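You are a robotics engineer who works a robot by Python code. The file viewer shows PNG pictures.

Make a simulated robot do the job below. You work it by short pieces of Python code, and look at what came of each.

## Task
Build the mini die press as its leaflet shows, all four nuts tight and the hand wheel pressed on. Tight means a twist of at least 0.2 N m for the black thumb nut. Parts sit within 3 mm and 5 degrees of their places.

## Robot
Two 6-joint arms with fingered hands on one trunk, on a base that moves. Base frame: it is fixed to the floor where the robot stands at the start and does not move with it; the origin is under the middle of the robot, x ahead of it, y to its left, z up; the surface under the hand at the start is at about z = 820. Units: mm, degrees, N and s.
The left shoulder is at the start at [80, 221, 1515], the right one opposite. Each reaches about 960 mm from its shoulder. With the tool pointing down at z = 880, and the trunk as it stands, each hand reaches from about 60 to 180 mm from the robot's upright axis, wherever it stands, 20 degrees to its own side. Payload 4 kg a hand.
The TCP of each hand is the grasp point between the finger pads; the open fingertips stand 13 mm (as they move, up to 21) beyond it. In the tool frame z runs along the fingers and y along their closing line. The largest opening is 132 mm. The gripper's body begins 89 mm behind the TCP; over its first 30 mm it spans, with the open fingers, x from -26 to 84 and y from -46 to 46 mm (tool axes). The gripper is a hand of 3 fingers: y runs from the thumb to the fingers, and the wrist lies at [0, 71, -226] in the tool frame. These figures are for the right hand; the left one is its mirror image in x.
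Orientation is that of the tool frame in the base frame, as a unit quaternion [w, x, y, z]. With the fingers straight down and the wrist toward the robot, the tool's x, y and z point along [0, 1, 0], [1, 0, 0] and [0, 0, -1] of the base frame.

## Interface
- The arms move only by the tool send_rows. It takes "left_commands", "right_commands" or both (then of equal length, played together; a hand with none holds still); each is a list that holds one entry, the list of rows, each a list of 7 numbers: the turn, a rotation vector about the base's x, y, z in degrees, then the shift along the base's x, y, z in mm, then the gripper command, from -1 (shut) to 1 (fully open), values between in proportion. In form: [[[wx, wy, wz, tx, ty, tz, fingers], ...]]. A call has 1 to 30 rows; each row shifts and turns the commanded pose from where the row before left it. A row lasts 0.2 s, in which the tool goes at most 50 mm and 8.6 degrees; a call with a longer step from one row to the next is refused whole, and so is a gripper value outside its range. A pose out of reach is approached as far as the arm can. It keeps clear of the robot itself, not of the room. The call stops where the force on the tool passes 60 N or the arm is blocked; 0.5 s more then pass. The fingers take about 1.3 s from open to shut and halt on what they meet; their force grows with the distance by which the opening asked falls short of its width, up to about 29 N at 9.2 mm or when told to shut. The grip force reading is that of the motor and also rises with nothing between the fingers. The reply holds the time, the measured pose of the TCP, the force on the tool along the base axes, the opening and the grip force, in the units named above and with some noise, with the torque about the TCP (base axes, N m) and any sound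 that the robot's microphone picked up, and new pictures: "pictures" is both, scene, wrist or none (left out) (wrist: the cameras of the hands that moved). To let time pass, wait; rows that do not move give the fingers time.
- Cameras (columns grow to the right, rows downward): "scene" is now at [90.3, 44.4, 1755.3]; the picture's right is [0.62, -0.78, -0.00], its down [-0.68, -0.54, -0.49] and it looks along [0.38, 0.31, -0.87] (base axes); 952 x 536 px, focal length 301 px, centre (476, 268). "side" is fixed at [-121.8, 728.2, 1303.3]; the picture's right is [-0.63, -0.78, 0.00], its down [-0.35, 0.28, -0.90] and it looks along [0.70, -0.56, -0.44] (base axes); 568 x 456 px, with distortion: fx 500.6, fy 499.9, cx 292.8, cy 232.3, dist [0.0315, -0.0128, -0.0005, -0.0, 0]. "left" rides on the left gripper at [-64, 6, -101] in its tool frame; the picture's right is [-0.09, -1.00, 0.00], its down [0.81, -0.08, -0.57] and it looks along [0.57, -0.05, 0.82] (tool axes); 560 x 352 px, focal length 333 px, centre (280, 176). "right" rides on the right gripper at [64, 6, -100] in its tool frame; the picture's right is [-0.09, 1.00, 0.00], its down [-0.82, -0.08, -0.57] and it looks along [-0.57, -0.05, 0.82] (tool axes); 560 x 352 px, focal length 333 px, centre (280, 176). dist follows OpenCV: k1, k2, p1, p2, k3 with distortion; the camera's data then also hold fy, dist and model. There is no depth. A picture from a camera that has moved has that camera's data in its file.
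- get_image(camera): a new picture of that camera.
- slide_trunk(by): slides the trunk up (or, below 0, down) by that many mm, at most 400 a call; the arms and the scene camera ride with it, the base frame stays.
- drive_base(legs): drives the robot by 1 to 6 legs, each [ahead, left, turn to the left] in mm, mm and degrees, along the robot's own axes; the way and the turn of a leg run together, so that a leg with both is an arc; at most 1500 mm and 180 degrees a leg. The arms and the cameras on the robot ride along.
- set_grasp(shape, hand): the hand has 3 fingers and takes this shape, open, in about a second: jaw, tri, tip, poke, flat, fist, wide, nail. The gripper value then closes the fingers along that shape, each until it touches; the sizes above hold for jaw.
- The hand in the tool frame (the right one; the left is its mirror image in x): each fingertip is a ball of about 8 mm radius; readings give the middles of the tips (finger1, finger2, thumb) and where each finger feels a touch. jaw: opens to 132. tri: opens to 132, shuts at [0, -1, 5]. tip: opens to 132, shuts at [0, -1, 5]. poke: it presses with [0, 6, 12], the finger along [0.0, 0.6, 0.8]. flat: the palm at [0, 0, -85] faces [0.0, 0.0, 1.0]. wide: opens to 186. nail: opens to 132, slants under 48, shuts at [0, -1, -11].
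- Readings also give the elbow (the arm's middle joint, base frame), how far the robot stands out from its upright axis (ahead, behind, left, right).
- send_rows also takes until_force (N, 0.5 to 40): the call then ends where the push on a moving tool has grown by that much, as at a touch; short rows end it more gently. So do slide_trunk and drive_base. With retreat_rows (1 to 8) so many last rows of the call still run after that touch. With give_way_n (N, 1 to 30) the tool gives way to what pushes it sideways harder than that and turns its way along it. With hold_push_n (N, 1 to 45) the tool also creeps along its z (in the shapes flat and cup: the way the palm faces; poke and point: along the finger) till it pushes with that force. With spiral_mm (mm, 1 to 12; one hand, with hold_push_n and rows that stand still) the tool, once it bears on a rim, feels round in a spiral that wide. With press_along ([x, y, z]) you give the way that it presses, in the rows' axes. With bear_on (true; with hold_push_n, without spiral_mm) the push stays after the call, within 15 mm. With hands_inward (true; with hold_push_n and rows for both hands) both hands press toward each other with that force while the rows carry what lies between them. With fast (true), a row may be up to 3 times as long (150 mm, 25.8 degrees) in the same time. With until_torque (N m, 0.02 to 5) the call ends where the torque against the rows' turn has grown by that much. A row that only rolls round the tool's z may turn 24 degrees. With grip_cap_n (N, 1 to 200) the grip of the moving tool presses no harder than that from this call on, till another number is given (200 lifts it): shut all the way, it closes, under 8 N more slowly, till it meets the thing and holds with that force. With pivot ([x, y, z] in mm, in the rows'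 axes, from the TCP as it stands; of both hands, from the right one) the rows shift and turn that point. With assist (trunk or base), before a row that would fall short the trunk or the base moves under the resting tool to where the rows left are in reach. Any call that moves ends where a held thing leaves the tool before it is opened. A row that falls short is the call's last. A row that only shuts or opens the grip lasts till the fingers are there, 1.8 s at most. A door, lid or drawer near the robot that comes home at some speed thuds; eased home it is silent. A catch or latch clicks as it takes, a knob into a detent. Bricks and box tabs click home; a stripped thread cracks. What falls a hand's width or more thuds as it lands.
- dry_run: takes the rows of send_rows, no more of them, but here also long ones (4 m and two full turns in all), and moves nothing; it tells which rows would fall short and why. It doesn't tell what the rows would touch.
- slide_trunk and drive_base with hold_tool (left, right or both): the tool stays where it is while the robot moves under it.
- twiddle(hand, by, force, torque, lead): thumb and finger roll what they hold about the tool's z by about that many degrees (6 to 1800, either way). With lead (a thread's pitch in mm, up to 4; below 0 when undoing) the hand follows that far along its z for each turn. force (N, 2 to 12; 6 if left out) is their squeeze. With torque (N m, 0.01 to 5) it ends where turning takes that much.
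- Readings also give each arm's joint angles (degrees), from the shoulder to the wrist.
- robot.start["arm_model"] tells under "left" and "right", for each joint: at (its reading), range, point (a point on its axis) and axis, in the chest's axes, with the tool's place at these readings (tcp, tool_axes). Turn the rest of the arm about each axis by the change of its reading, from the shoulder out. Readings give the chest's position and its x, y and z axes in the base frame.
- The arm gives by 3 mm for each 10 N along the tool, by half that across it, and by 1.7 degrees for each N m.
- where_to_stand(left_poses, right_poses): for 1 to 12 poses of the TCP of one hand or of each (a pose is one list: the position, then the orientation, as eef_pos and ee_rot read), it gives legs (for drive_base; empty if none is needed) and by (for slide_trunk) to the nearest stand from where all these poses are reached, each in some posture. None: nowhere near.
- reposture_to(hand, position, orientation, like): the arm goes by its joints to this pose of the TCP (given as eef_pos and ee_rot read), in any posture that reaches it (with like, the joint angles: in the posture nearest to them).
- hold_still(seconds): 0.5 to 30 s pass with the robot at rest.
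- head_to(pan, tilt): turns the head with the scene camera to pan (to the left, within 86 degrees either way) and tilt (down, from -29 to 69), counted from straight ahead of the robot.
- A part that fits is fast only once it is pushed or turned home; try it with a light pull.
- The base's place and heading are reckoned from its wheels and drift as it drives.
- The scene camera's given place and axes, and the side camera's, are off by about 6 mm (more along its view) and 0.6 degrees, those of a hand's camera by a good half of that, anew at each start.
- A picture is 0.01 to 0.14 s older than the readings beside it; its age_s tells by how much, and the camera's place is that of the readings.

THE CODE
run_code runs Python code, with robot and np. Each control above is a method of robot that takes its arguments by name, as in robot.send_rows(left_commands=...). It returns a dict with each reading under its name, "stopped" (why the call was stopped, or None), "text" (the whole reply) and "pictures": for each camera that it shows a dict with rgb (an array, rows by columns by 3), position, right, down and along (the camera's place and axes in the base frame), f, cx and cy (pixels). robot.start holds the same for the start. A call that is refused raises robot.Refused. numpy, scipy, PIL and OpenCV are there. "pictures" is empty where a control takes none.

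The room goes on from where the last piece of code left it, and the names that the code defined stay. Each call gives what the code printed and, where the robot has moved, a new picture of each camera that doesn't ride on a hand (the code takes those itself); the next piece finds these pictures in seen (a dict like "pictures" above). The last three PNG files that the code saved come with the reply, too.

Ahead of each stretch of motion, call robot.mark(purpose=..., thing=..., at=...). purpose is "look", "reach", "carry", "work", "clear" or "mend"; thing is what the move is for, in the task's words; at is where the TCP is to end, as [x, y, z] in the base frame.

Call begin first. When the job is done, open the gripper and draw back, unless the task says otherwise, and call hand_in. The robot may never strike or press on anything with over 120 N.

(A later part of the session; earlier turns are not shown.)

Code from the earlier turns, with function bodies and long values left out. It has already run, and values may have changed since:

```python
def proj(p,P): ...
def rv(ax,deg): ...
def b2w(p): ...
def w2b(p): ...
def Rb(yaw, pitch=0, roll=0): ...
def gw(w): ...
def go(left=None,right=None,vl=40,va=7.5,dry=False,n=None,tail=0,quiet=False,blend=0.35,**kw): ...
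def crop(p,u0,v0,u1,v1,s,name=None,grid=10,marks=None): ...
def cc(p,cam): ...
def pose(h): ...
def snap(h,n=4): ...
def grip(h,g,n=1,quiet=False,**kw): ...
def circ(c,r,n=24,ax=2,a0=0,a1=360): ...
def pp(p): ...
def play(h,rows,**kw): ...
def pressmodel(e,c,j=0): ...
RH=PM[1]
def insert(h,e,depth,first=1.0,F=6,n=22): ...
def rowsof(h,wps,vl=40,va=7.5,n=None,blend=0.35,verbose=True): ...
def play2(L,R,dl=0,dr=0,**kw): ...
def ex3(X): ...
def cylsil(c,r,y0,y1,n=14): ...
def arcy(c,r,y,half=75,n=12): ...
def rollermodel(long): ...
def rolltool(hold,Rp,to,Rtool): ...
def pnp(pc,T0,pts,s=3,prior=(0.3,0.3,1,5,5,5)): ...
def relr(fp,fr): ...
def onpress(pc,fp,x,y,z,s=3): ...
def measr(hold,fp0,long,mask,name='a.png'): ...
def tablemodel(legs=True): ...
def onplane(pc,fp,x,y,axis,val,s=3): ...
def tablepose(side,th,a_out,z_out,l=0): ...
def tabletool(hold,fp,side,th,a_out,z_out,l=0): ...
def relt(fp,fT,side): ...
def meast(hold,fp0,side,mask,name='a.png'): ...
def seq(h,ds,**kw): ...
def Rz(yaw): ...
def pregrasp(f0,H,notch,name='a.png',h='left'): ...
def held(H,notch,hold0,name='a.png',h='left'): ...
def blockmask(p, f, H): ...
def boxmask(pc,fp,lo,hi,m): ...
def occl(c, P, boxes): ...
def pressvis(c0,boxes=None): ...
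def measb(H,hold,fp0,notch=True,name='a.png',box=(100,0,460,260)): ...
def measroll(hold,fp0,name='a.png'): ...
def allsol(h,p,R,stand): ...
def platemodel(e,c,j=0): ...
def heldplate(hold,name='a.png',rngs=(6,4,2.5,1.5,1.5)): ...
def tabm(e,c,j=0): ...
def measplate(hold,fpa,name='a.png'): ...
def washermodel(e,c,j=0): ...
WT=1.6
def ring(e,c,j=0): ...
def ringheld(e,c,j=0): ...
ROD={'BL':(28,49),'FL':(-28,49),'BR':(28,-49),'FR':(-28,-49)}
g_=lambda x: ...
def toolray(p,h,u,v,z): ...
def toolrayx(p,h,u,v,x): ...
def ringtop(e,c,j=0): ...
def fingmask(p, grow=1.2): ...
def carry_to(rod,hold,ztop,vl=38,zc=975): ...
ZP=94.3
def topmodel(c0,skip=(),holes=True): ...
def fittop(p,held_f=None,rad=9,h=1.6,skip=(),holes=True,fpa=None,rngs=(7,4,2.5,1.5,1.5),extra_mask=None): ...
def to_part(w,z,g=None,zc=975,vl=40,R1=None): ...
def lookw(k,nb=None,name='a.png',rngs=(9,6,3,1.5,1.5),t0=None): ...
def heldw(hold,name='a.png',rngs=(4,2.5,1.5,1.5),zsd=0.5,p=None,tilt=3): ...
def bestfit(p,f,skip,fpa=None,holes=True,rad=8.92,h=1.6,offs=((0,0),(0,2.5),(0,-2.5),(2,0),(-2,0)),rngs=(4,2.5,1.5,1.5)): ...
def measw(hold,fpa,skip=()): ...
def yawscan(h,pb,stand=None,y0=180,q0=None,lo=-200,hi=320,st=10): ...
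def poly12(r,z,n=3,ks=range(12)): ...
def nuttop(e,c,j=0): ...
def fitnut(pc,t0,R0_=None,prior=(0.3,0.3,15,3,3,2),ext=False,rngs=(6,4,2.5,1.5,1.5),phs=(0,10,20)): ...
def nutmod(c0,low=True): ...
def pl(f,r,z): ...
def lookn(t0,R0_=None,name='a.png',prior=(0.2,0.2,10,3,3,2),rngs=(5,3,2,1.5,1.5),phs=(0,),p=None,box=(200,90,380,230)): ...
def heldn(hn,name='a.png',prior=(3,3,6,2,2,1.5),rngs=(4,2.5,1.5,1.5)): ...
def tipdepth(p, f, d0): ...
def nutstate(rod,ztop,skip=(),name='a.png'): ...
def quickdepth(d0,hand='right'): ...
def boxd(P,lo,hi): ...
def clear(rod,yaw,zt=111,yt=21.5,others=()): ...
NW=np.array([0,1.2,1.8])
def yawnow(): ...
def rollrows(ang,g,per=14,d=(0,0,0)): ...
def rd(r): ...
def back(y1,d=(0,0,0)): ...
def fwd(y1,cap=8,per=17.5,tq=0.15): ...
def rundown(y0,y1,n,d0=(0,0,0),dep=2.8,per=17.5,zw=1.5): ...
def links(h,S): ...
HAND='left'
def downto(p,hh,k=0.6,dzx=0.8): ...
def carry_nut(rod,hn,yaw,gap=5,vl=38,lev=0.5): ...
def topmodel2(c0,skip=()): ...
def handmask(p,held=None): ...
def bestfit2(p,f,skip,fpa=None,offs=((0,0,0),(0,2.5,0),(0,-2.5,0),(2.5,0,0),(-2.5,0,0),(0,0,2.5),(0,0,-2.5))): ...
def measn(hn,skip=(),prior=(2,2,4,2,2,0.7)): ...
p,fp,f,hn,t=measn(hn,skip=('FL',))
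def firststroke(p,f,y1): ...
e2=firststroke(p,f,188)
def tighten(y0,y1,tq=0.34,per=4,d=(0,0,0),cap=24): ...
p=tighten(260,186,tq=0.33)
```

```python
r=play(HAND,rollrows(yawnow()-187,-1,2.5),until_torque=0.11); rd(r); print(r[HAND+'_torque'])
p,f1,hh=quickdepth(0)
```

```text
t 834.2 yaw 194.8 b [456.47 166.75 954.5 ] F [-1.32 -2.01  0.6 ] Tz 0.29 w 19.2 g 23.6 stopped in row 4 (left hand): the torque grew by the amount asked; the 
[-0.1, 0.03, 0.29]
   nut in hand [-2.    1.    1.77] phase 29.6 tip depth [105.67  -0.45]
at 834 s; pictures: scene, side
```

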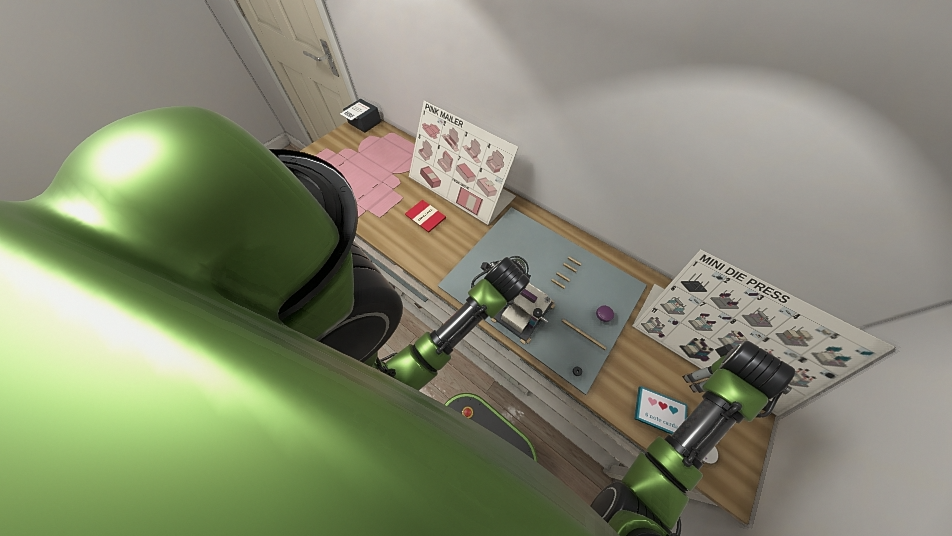

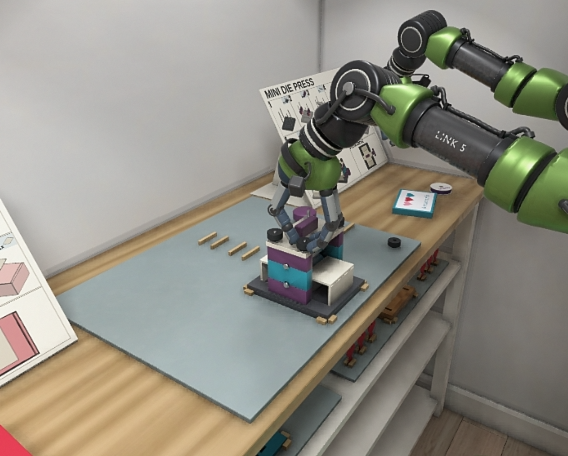

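```python
DONE=['FR','BL','FL']
robot.mark(purpose='clear',thing='third thumb nut',at=[float(x) for x in pose(HAND)[0]+[0,0,30]])
grip(HAND,gw(30),quiet=True)
P,R=pose(HAND); wn=np.array([421.8,-107.3,842.6]); RL1=Rb(195); PgL=b2w(wn)-RL1@NW
robot.mark(purpose='reach',thing='fourth thumb nut',at=[float(x) for x in PgL])
wl=[(P+[0,0,32],RL1),(b2w([434,30,982]),RL1),(PgL+[0,0,55],RL1),(PgL+[0,0,21],RL1)]
rows,S,m=rowsof(HAND,wl); print([w2b(s[0]).round().tolist() for s in S])
go(left=wl,tail=1)
p,f,hh=lookn(b2w(wn),phs=(0,10,20),rngs=(9,5,2,1.5,1.5),box=(180,60,360,200))
```

```text
left 12 min margin 17 q [ -51.    5.   86.  -37.  -76. -109.]
[[456.0, 167.0, 953.0], [456.0, 167.0, 968.0], [453.0, 149.0, 984.0], [448.0, 115.0, 984.0], [442.0, 80.0, 983.0], [437.0, 47.0, 980.0], [433.0, 15.0, 970.0], [430.0, -16.0, 954.0], [428.0, -45.0, 937.0], [426.0, -75.0, 919.0], [423.0, -103.0, 900.0], [423.0, -107.0, 876.0], [423.0, -107.0, 865.0]]
left b [ 423.31 -103.33  867.65] yaw -164.7 z [0.001, 0.001, -1.0] F [-0.26  0.18 -0.3 ] T [0.02 0.03 0.  ] w 30.2 g 0.0 q [-51, 4, 87, -38, -76, -109]
  | left joints allow a turn about the tool's z of: [50.0, -70.0]
fit n 64 med 0.17 inl 0.84 x [ 0.01  0.01  0.88  0.14 -0.21  1.18] sd [0.19 0.19 1.37 0.09 0.2  0.37]
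nut [ 421.94 -107.51  843.78] in hand [ 3.69  2.45 23.86] normal [ 0. -0.  1.] phase 0.9
at 838 s; pictures: scene, side, a.png
```

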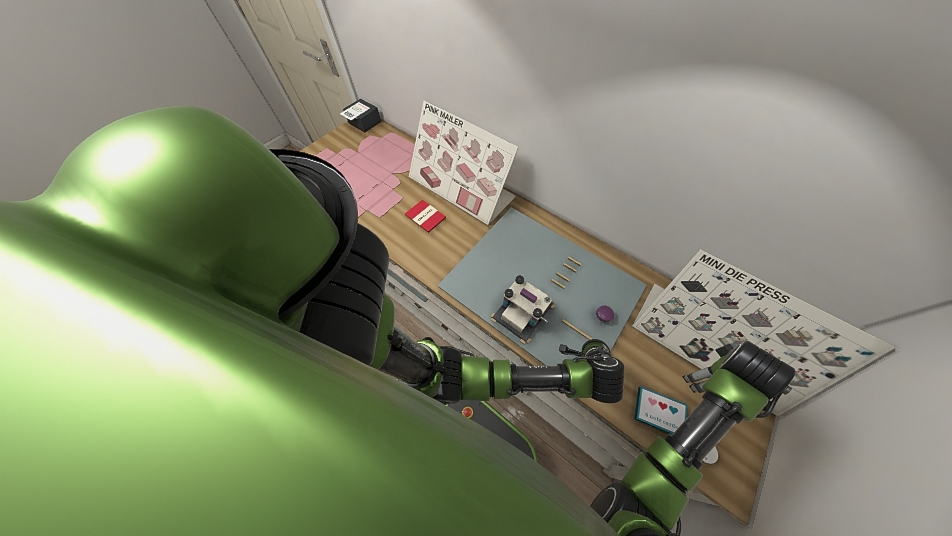

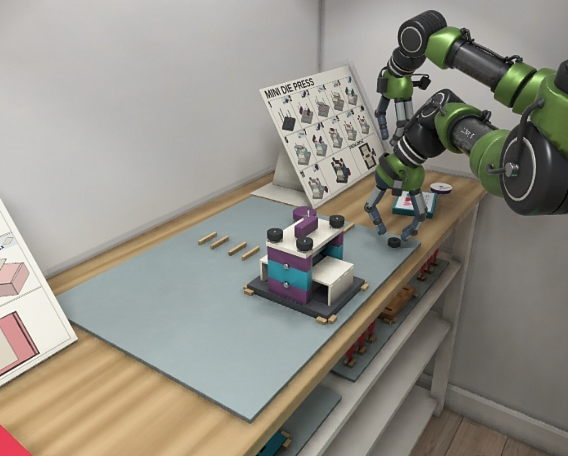

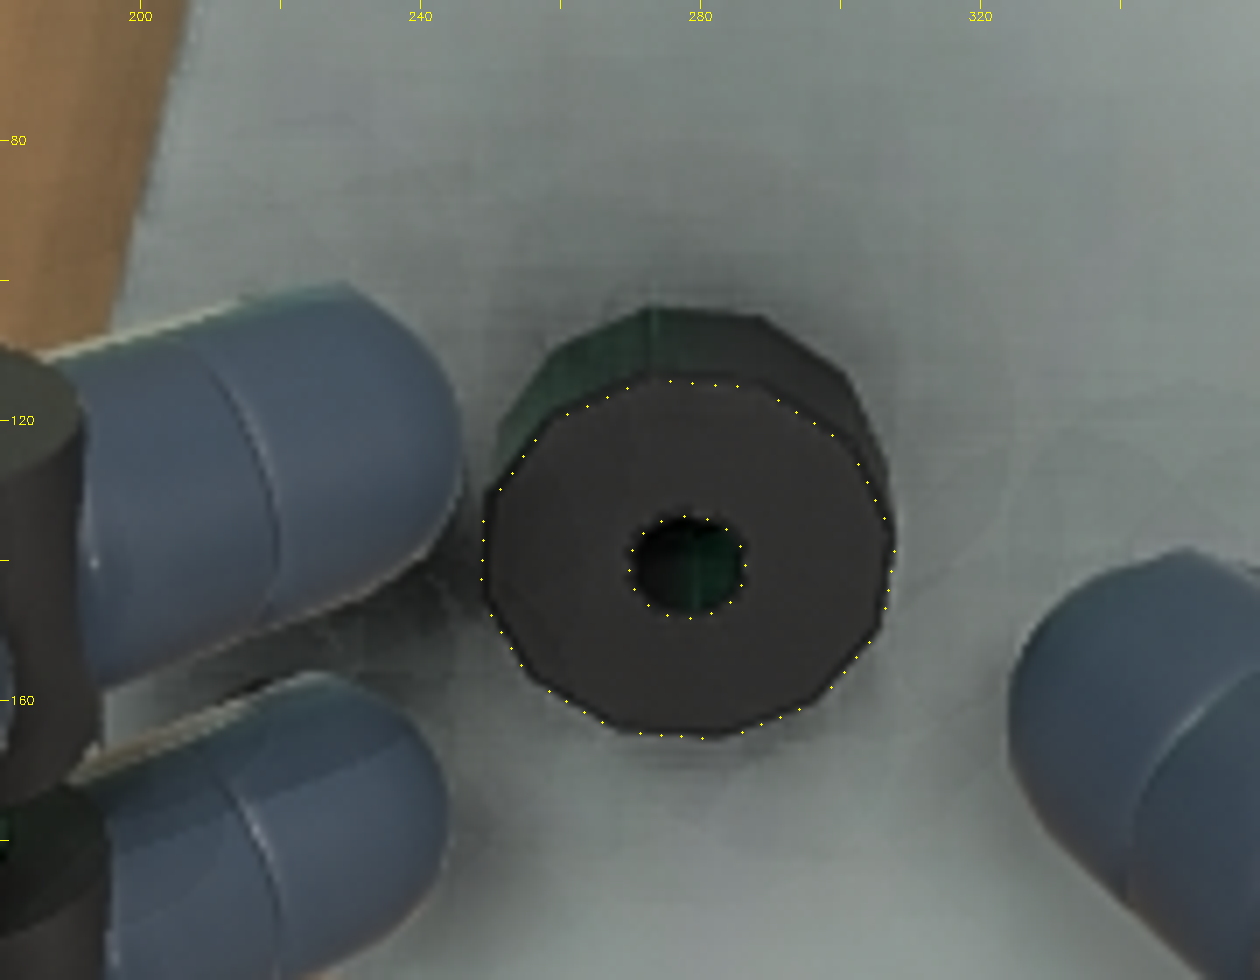

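```python
downto(p,hh,k=0.85,dzx=0.7)
p,f,hh=lookn(f['t'],f['R'],box=(190,90,370,230))
```

```text
[ -0.21  -3.87 -22.07]
left b [ 423.76 -109.48  846.56] yaw -164.6 z [0.001, 0.001, -1.0] F [-0.   -0.73 -0.1 ] T [-0.01  0.   -0.02] w 30.2 g 0.1 q [-52, 6, 82, -38, -74, -106]
  | left joints allow a turn about the tool's z of: [50.0, -80.0]
fit n 64 med 0.19 inl 0.86 x [ 0.01  0.01 -1.    1.08  0.61  0.22] sd [0.19 0.19 1.21 0.07 0.17 0.28]
nut [ 423.01 -106.88  844.  ] in hand [-2.7   0.03  2.56] normal [ 0. -0.  1.] phase 29.9
at 840 s; pictures: scene, side, a.png
```

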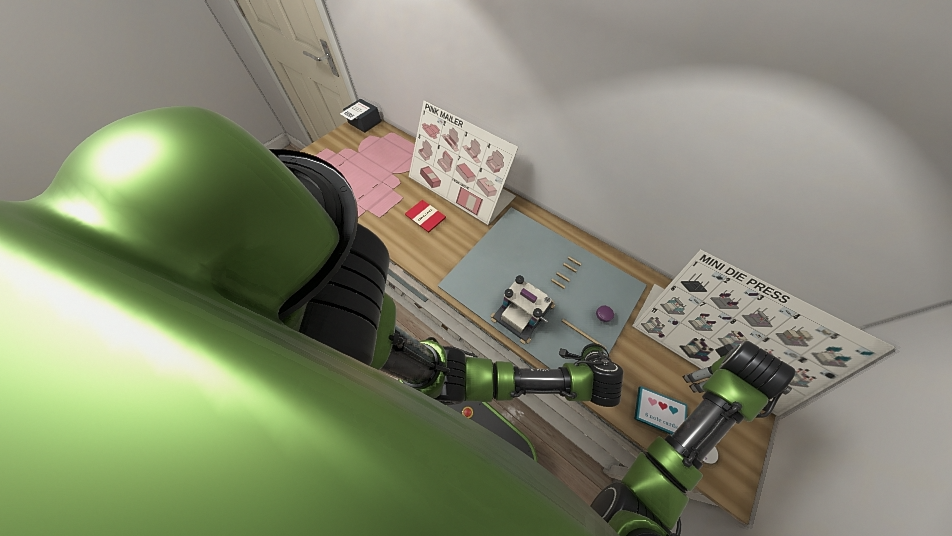

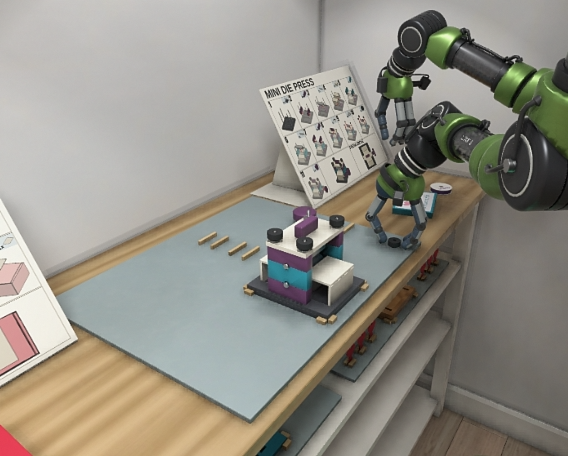

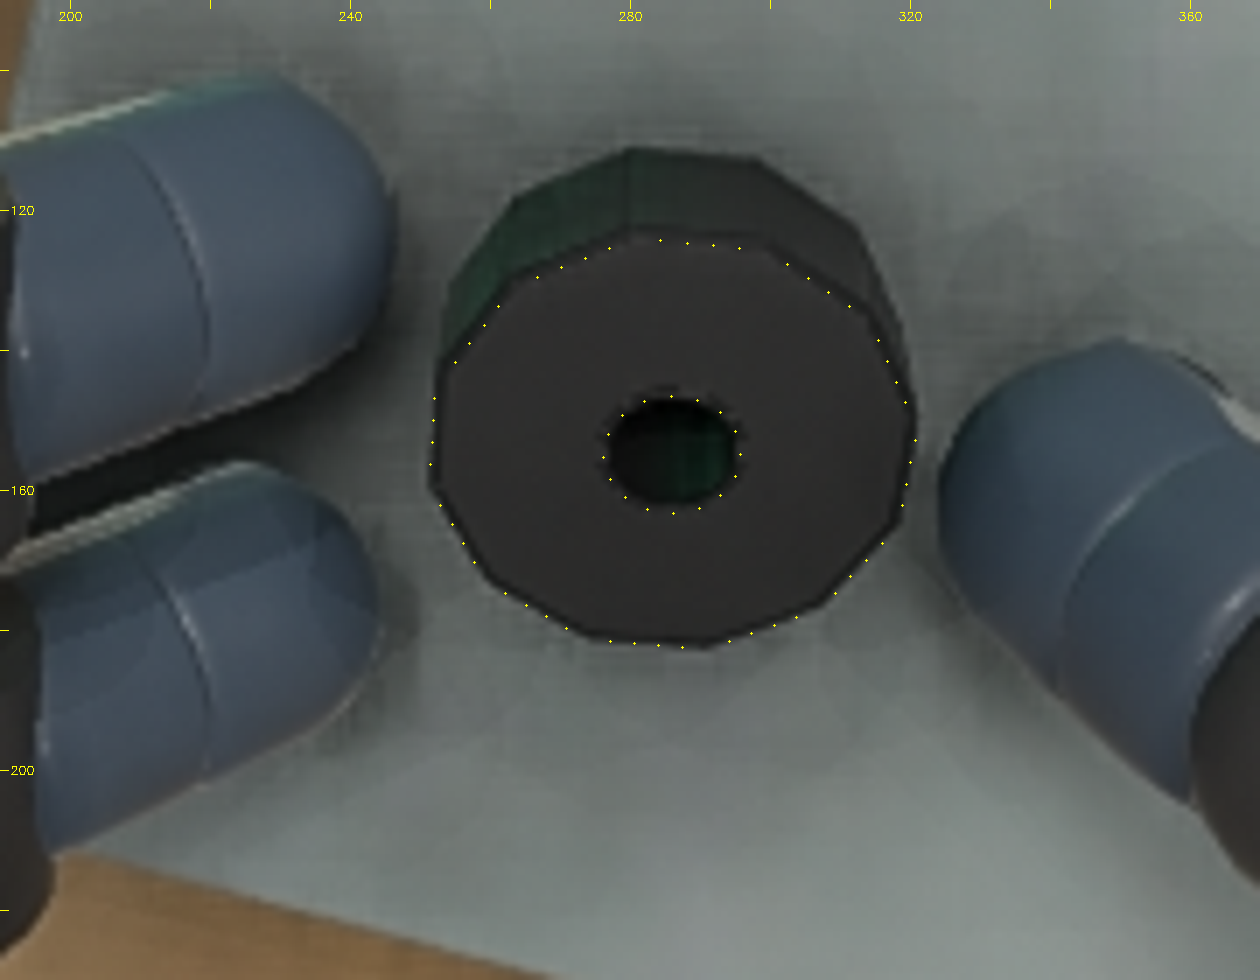

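```python
d=w2b(p['R']@(hh[1]-NW))*[0.6,0.6,0.8]; print(d)
seq(HAND,[d/2,d/2])
p,f,hh=lookn(f['t'],f['R'],box=(190,90,370,230))
if abs(hh[1][0])<1.4 and 0.8<hh[1][2]<3.0:
    r=grip(HAND,-1,n=1,grip_cap_n=8)
    p,f,hn=lookn(p['P']+p['R']@(hh[1]*[0.7,0.5,1]),f['R'],prior=(2,2,10,3,3,1),box=(190,90,370,230),name=None)
    if 13<r[HAND+'_gripper_width']<21 and f['R'][2,2]>0.995 and hn[1][2]<3.6:
        robot.mark(purpose='carry',thing='fourth thumb nut onto the back-right rod',at=[float(x) for x in pp([*ROD['BR'],RH+4])])
        carry_nut('BR',hn,246,gap=5,lev=0.3)
        p,fp,f,hn,t=measn(hn,skip=('BR',),prior=(2,2,6,2,2,1))
```

```text
[ 0.25  1.75 -0.61]
left b [ 423.64 -109.55  846.47] yaw -164.7 z [0.002, 0.001, -1.0] F [0.29 0.64 0.6 ] T [ 0.03  0.01 -0.01] w 30.2 g 0.0 q [-52, 5, 82, -38, -74, -106]
  | left joints allow a turn about the tool's z of: [50.0, -80.0]
fit n 64 med 0.16 inl 0.84 x [-0.01  0.01  1.   -0.68 -1.75 -0.58] sd [0.19 0.19 1.17 0.07 0.17 0.28]
nut [ 422.33 -108.63  843.42] in hand [-1.23  1.03  3.04] normal [ 0. -0.  1.] phase 0.9
at 841 s; pictures: scene, side, a.png
```

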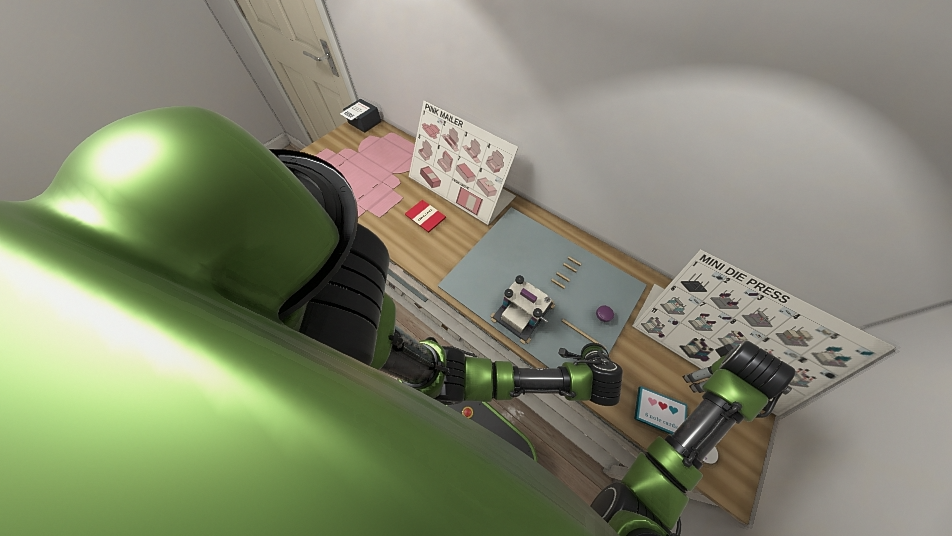

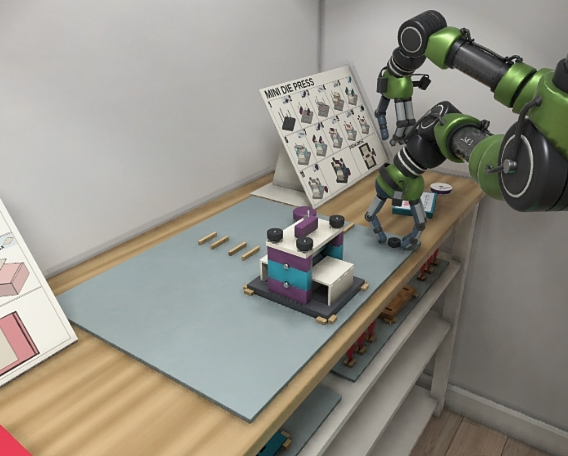

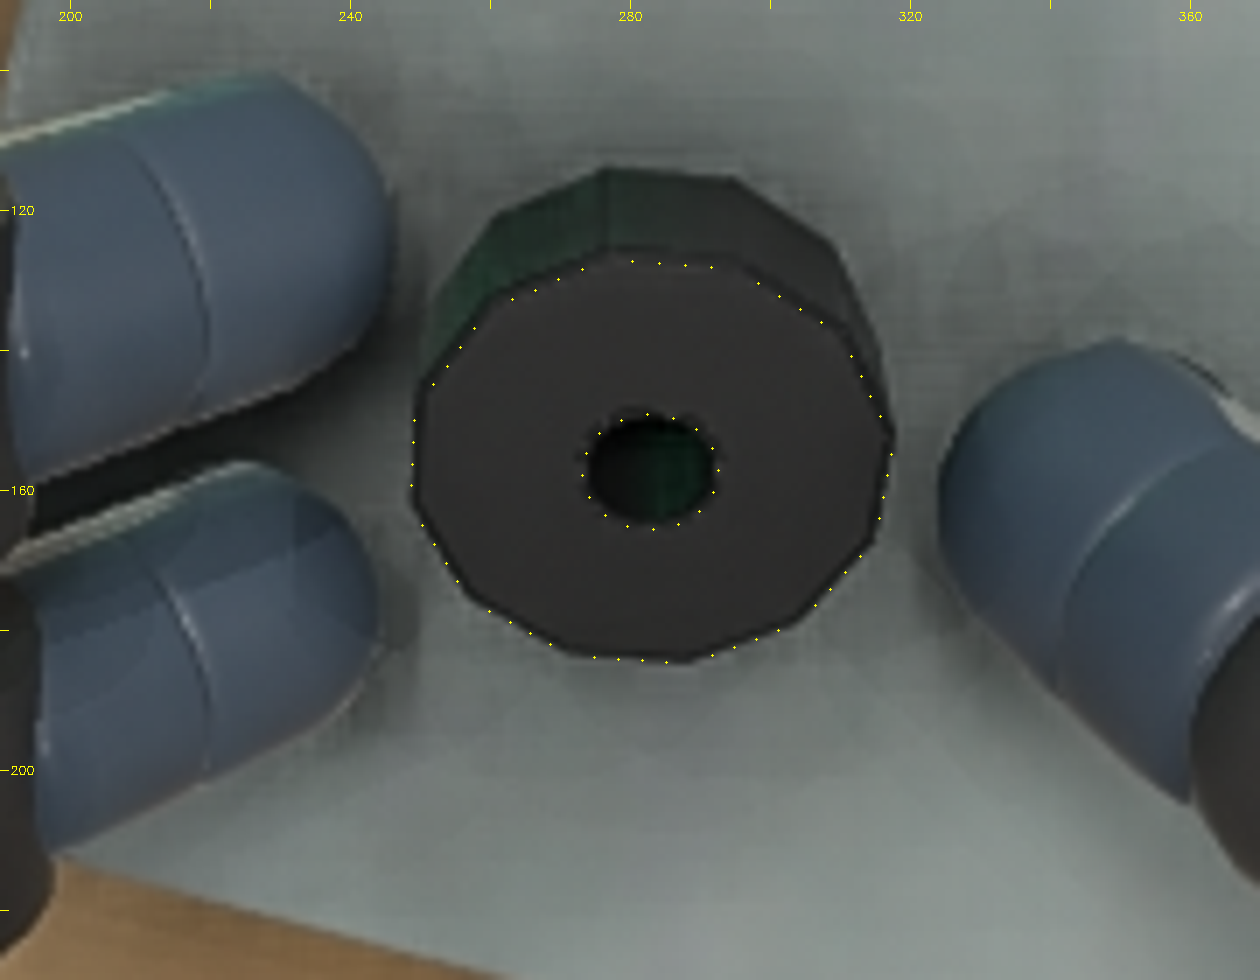

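```python
seq(HAND,[[0,0.3,-0.65],[0,0.3,-0.65]])
p,f,hh=lookn(f['t'],f['R'],box=(190,90,370,230))
if abs(hh[1][0])<1.6 and 0.3<hh[1][2]<2.8:
    r=grip(HAND,-1,n=1,grip_cap_n=8)
    p,f,hn=lookn(p['P']+p['R']@(hh[1]*[0.7,0.5,1]),f['R'],prior=(2,2,10,3,3,1),box=(190,90,370,230))
    if 13<r[HAND+'_gripper_width']<21 and f['R'][2,2]>0.995 and hn[1][2]<3.6:
        robot.mark(purpose='carry',thing='fourth thumb nut onto the back-right rod',at=[float(x) for x in pp([*ROD['BR'],RH+4])])
        carry_nut('BR',hn,246,gap=5,lev=0.3)
        p,fp,f,hn,t=measn(hn,skip=('BR',),prior=(2,2,6,2,2,1))
```

```text
left b [ 423.84 -108.39  845.11] yaw -164.6 z [0.002, 0.0, -1.0] F [ 0.94  0.35 -0.2 ] T [-0.02 -0.02 -0.01] w 30.2 g 0.0 q [-52, 6, 82, -38, -74, -106]
  | left joints allow a turn about the tool's z of: [50.0, -80.0]
fit n 64 med 0.19 inl 0.94 x [-0.01 -0.02 -0.3   0.1   1.12  0.52] sd [0.19 0.19 1.16 0.08 0.17 0.28]
nut [ 422.41 -107.51  843.94] in hand [-1.23  1.14  1.17] normal [0. 0. 1.] phase 0.6
left b [ 423.88 -108.29  845.21] yaw -164.6 z [0.002, 0.0, -1.0] F [-0.22 -0.04 -0.1 ] T [-0.   -0.01  0.01] w 16.6 g 6.4 q [-52, 6, 82, -38, -74, -106]
  | left_touch: [[-8.3, 12.1, 5.7], [6.8, 14.0, 4.1], [1.2, -10.2, 4.1]]
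  | left joints allow a turn about the tool's z of: [50.0, -80.0]
[[-11.4, 16.7, 5.0], [12.3, 17.0, 5.0], [-0.2, -17.6, 3.4]]
fit n 49 med 0.2 inl 0.8 x [-1.1  -4.44 -2.9  -1.34 -1.94 -2.54] sd [1.   0.94 1.58 0.2  0.46 0.81]
nut [ 421.74 -109.67  841.4 ] in hand [0.76 2.43 3.81] normal [-0.08  0.02  1.  ] phase 27.7
at 843 s; pictures: scene, side, a.png
```

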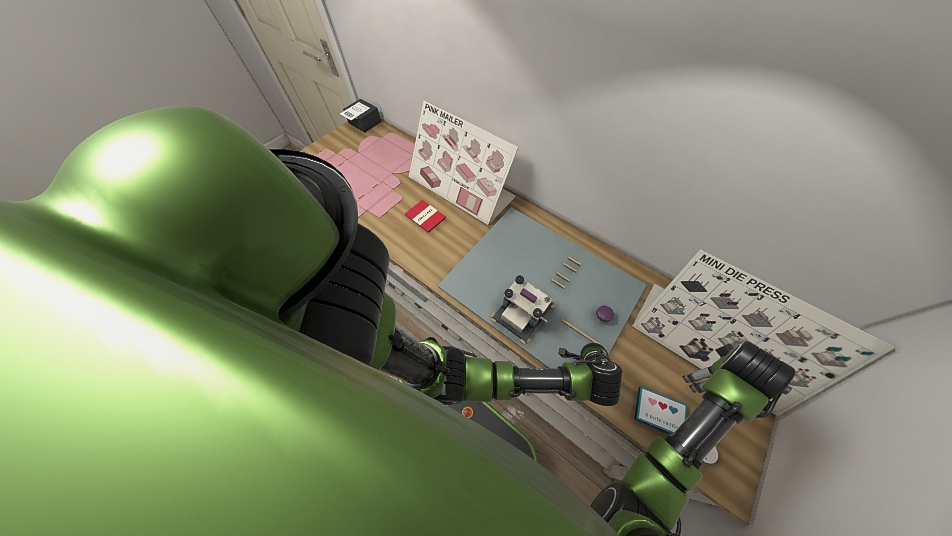

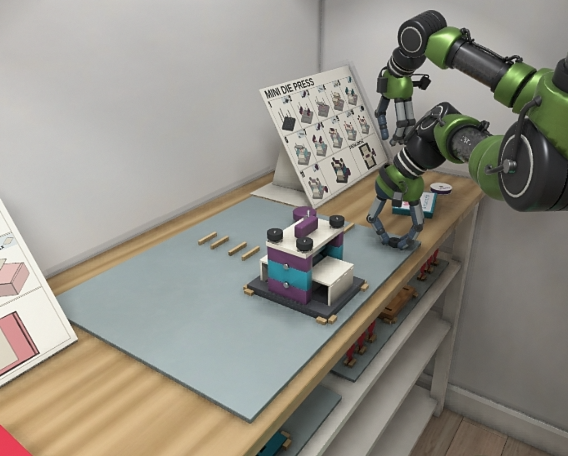

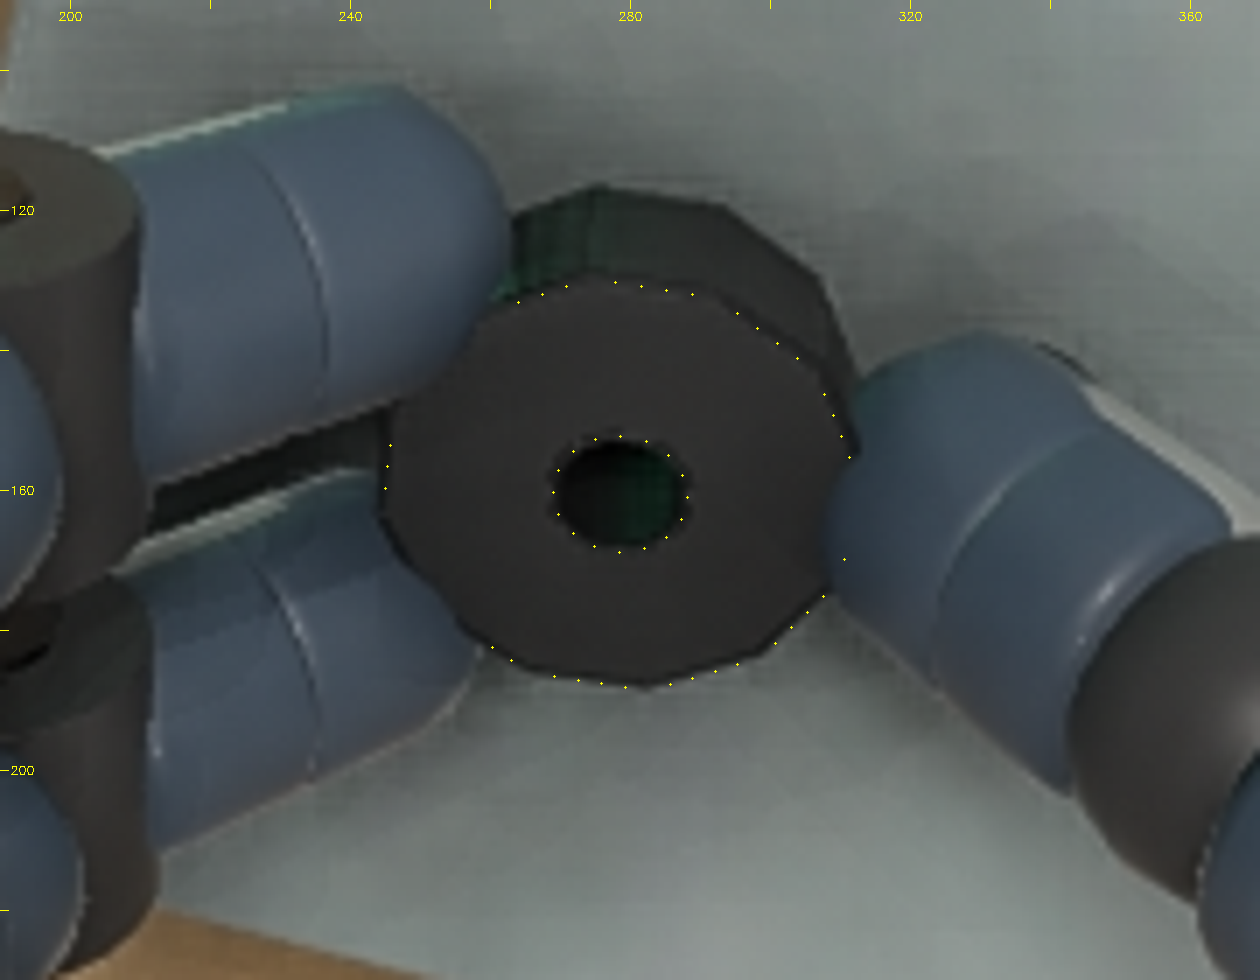

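```python
c=p['R'].T@(cc(p,HAND)['position']-p['P']); h0=c+(hn[1]-c)*(1.5-c[2])/(hn[1][2]-c[2]); print(h0)
p,f,hn=lookn(p['P']+p['R']@h0,p['R']@hn[0],prior=(2,2,5,1,1,0.15),p=p,name=None,rngs=(2.5,1.5,1.5))
robot.mark(purpose='carry',thing='fourth thumb nut onto the back-right rod',at=[float(x) for x in pp([*ROD['BR'],RH+4])])
carry_nut('BR',hn,246,gap=5,lev=0.4)
p,fp,f,hn,t=measn(hn,skip=('BR',),prior=(2,2,6,2,2,0.2))
```

```text
[-0.71  2.55  1.5 ]
fit n 48 med 0.22 inl 0.79 x [ 1.74  1.34  0.01 -0.1  -0.14 -0.02] sd [0.55 0.79 1.51 0.07 0.1  0.15]
nut [ 421.13 -108.42  843.68] in hand [-0.61  2.69  1.53] normal [-0.05 -0.01  1.  ] phase 27.7
left 11 min margin 9 q [ -25.    8.  100.  -40. -105. -101.]
[[424.0, -108.0, 845.0], [425.0, -106.0, 859.0], [436.0, -84.0, 881.0], [446.0, -62.0, 903.0], [457.0, -40.0, 925.0], [468.0, -18.0, 947.0], [478.0, 4.0, 967.0], [487.0, 23.0, 978.0], [495.0, 38.0, 980.0], [502.0, 53.0, 980.0], [508.0, 66.0, 978.0], [512.0, 73.0, 973.0]]
left b [511.42  72.33 972.51] yaw -114.1 z [-0.008, -0.019, -1.0] F [-0.61 -0.66  0.  ] T [ 0.01 -0.    0.  ] w 17.8 g 8.0 q [-25, 8, 100, -40, -105, -100]
  | left_touch: [[-8.2, 12.1, 4.9], [6.9, 11.8, 4.2], [-0.4, -10.0, 4.0]]
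  | left joints allow a turn about the tool's z of: [70.0, -10.0]
fit n 41 med 0.14 inl 0.88 x [-0.88  0.62 -0.3   0.03 -0.41 -0.01] sd [0.54 0.82 1.44 0.07 0.12 0.19]
nut [510.08  69.84 971.03] in hand [-0.21  2.79  1.54] normal [-0.02 -0.01  1.  ] phase 18.0
fit n 89 med 0.17 inl 0.9 x [0.76 0.05 0.17 1.12 3.9  0.22] sd [0.22 0.16 0.07 0.27 0.31 0.13] press [483.52 121.4  842.22]
nut top in press [ 26.29 -49.93 129.51] bottom [ 26.62 -49.97 115.01]
at 846 s; pictures: scene, side, a.png
```

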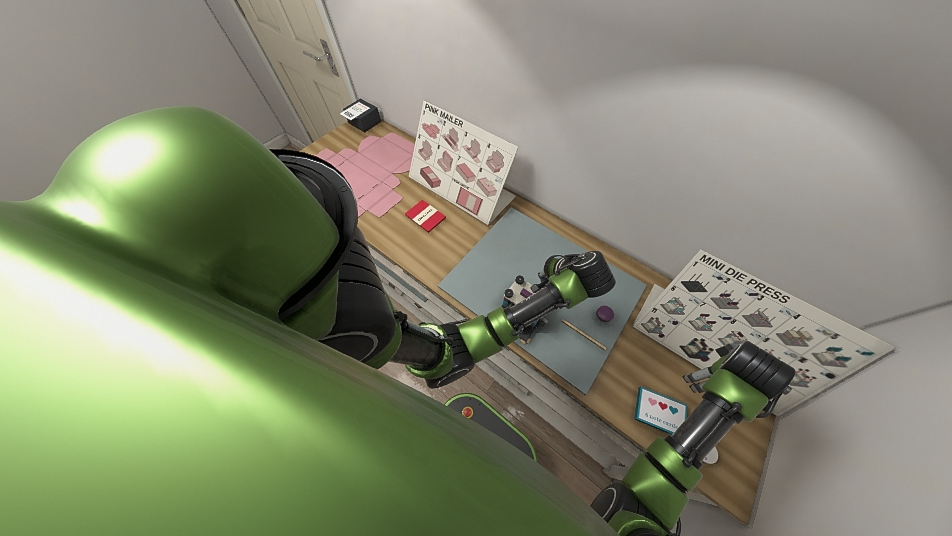

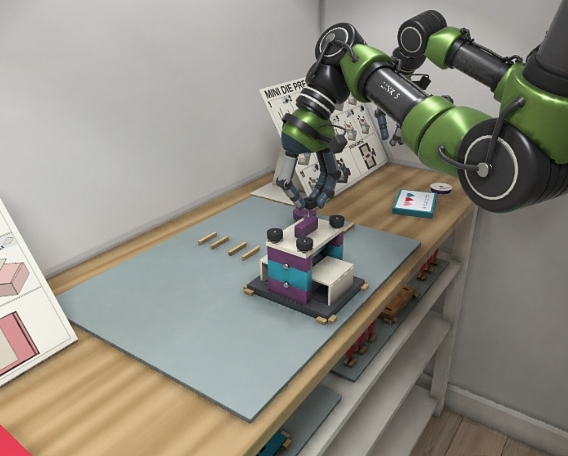

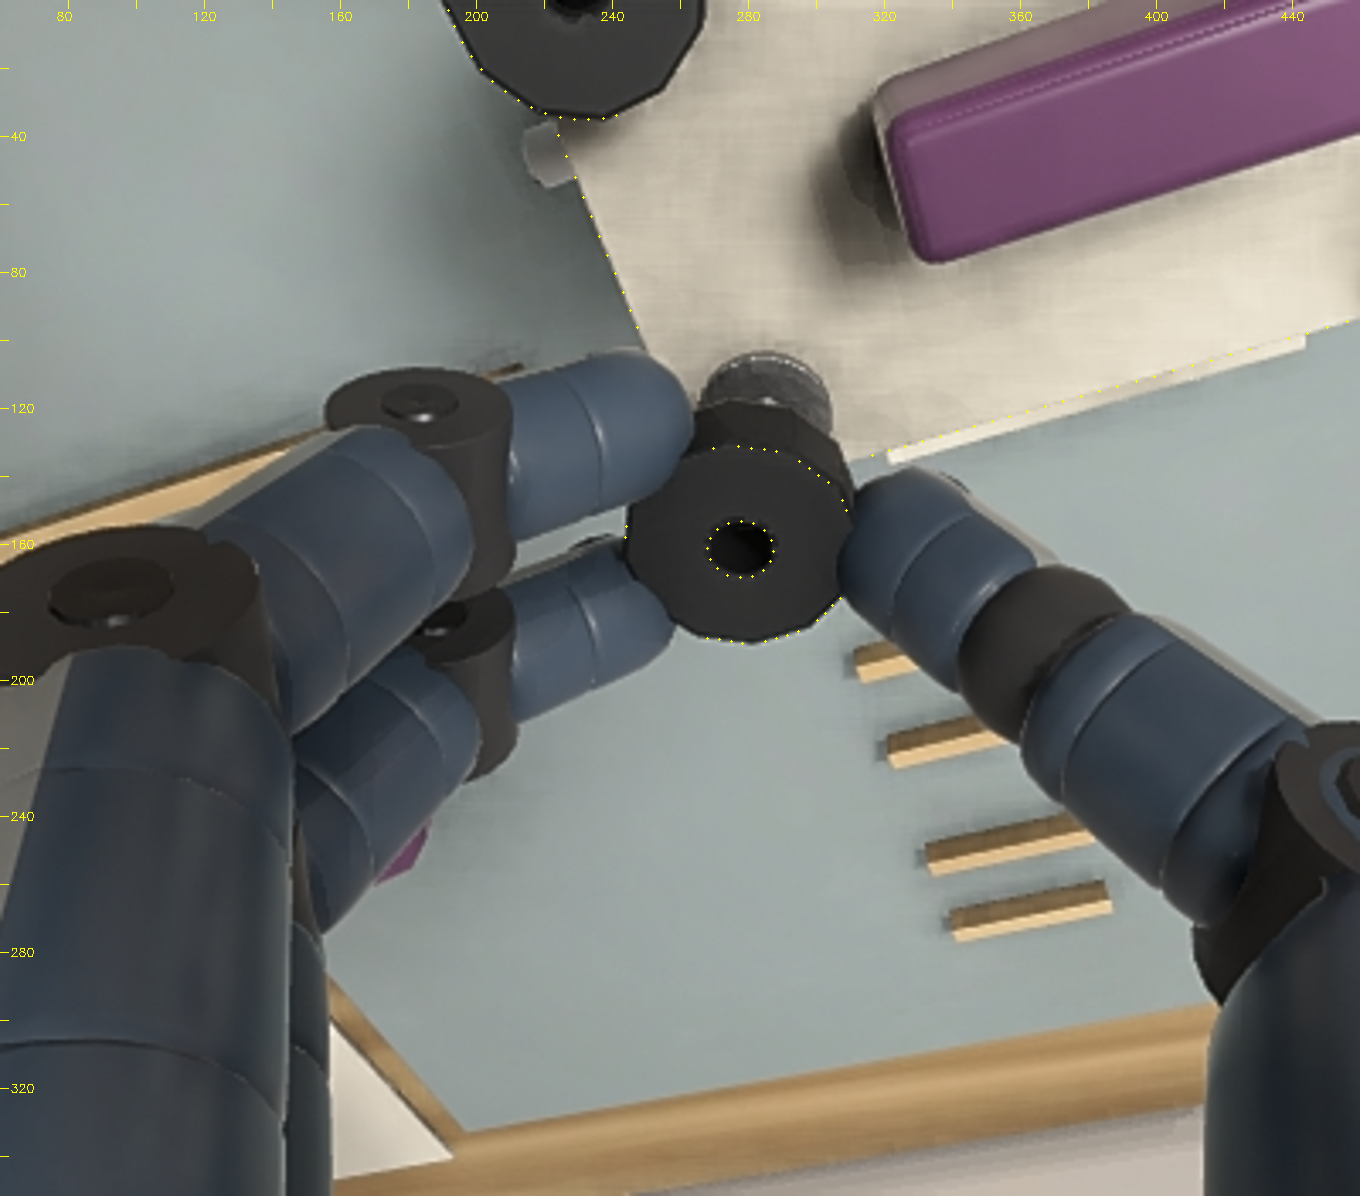

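```python
pc=cc(p,HAND); W=lambda P:proj(pc,P@fp['R'].T+fp['t'])
im=np.clip((p['rgb']/255.)**0.7*270,0,255).astype(np.uint8)
crop(im,240,90,330,150,15,'a.png',grid=5,marks=[W(circ([*ROD['BR'],ZP+WT],8.92,48)[0]),W(circ([*ROD['BR'],ZP+WT],3.0,24)[0]),W(circ([*ROD['BR'],RH],2.1,24)[0])]);
```

```text
at 846 s; pictures: a.png
```

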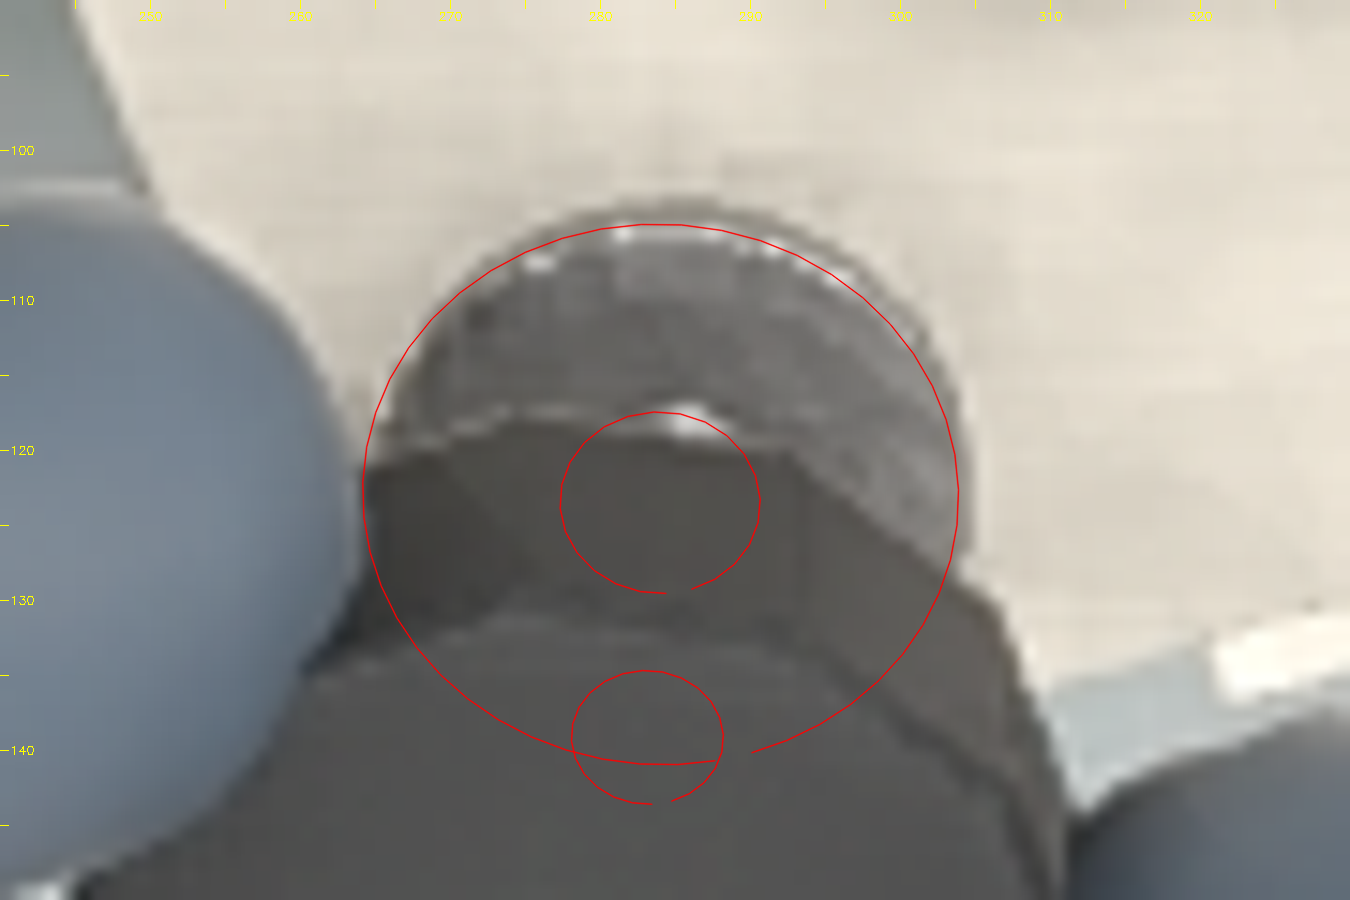

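```python
seq(HAND,[[0.55,0.4,-1.0],[0.55,0.4,-1.0],[0,0,-0.8]],until_force=2.5)
p,fp,f,hn,t=measn(hn,skip=('BR',),prior=(2,2,4,2,2,0.2))
```

```text
left b [511.61  74.41 969.15] yaw -114.1 z [-0.009, -0.019, -1.0] F [-0.37 -0.2   0.5 ] T [-0.01 -0.02  0.01] w 17.8 g 8.1 q [-25, 8, 100, -40, -105, -100]
  | left_touch: [[-7.7, 12.0, 5.0], [7.2, 12.0, 5.4], [0.3, -10.0, 3.9]]
  | left joints allow a turn about the tool's z of: [70.0, -10.0]
fit n 41 med 0.17 inl 0.85 x [-0.13  0.14 -0.05  0.   -0.02 -0.01] sd [0.56 0.81 1.38 0.07 0.12 0.19]
nut [510.28  71.91 967.66] in hand [-0.19  2.79  1.55] normal [-0.02 -0.01  1.  ] phase 17.9
fit n 85 med 0.21 inl 0.89 x [ 0.85  0.1   0.22 -0.52  1.81  2.05] sd [0.25 0.19 0.08 0.33 0.35 0.15] press [481.88 121.81 841.55]
nut top in press [ 27.98 -48.14 126.89] bottom [ 28.3  -48.26 112.39]
at 846 s; pictures: scene, side, a.png
```

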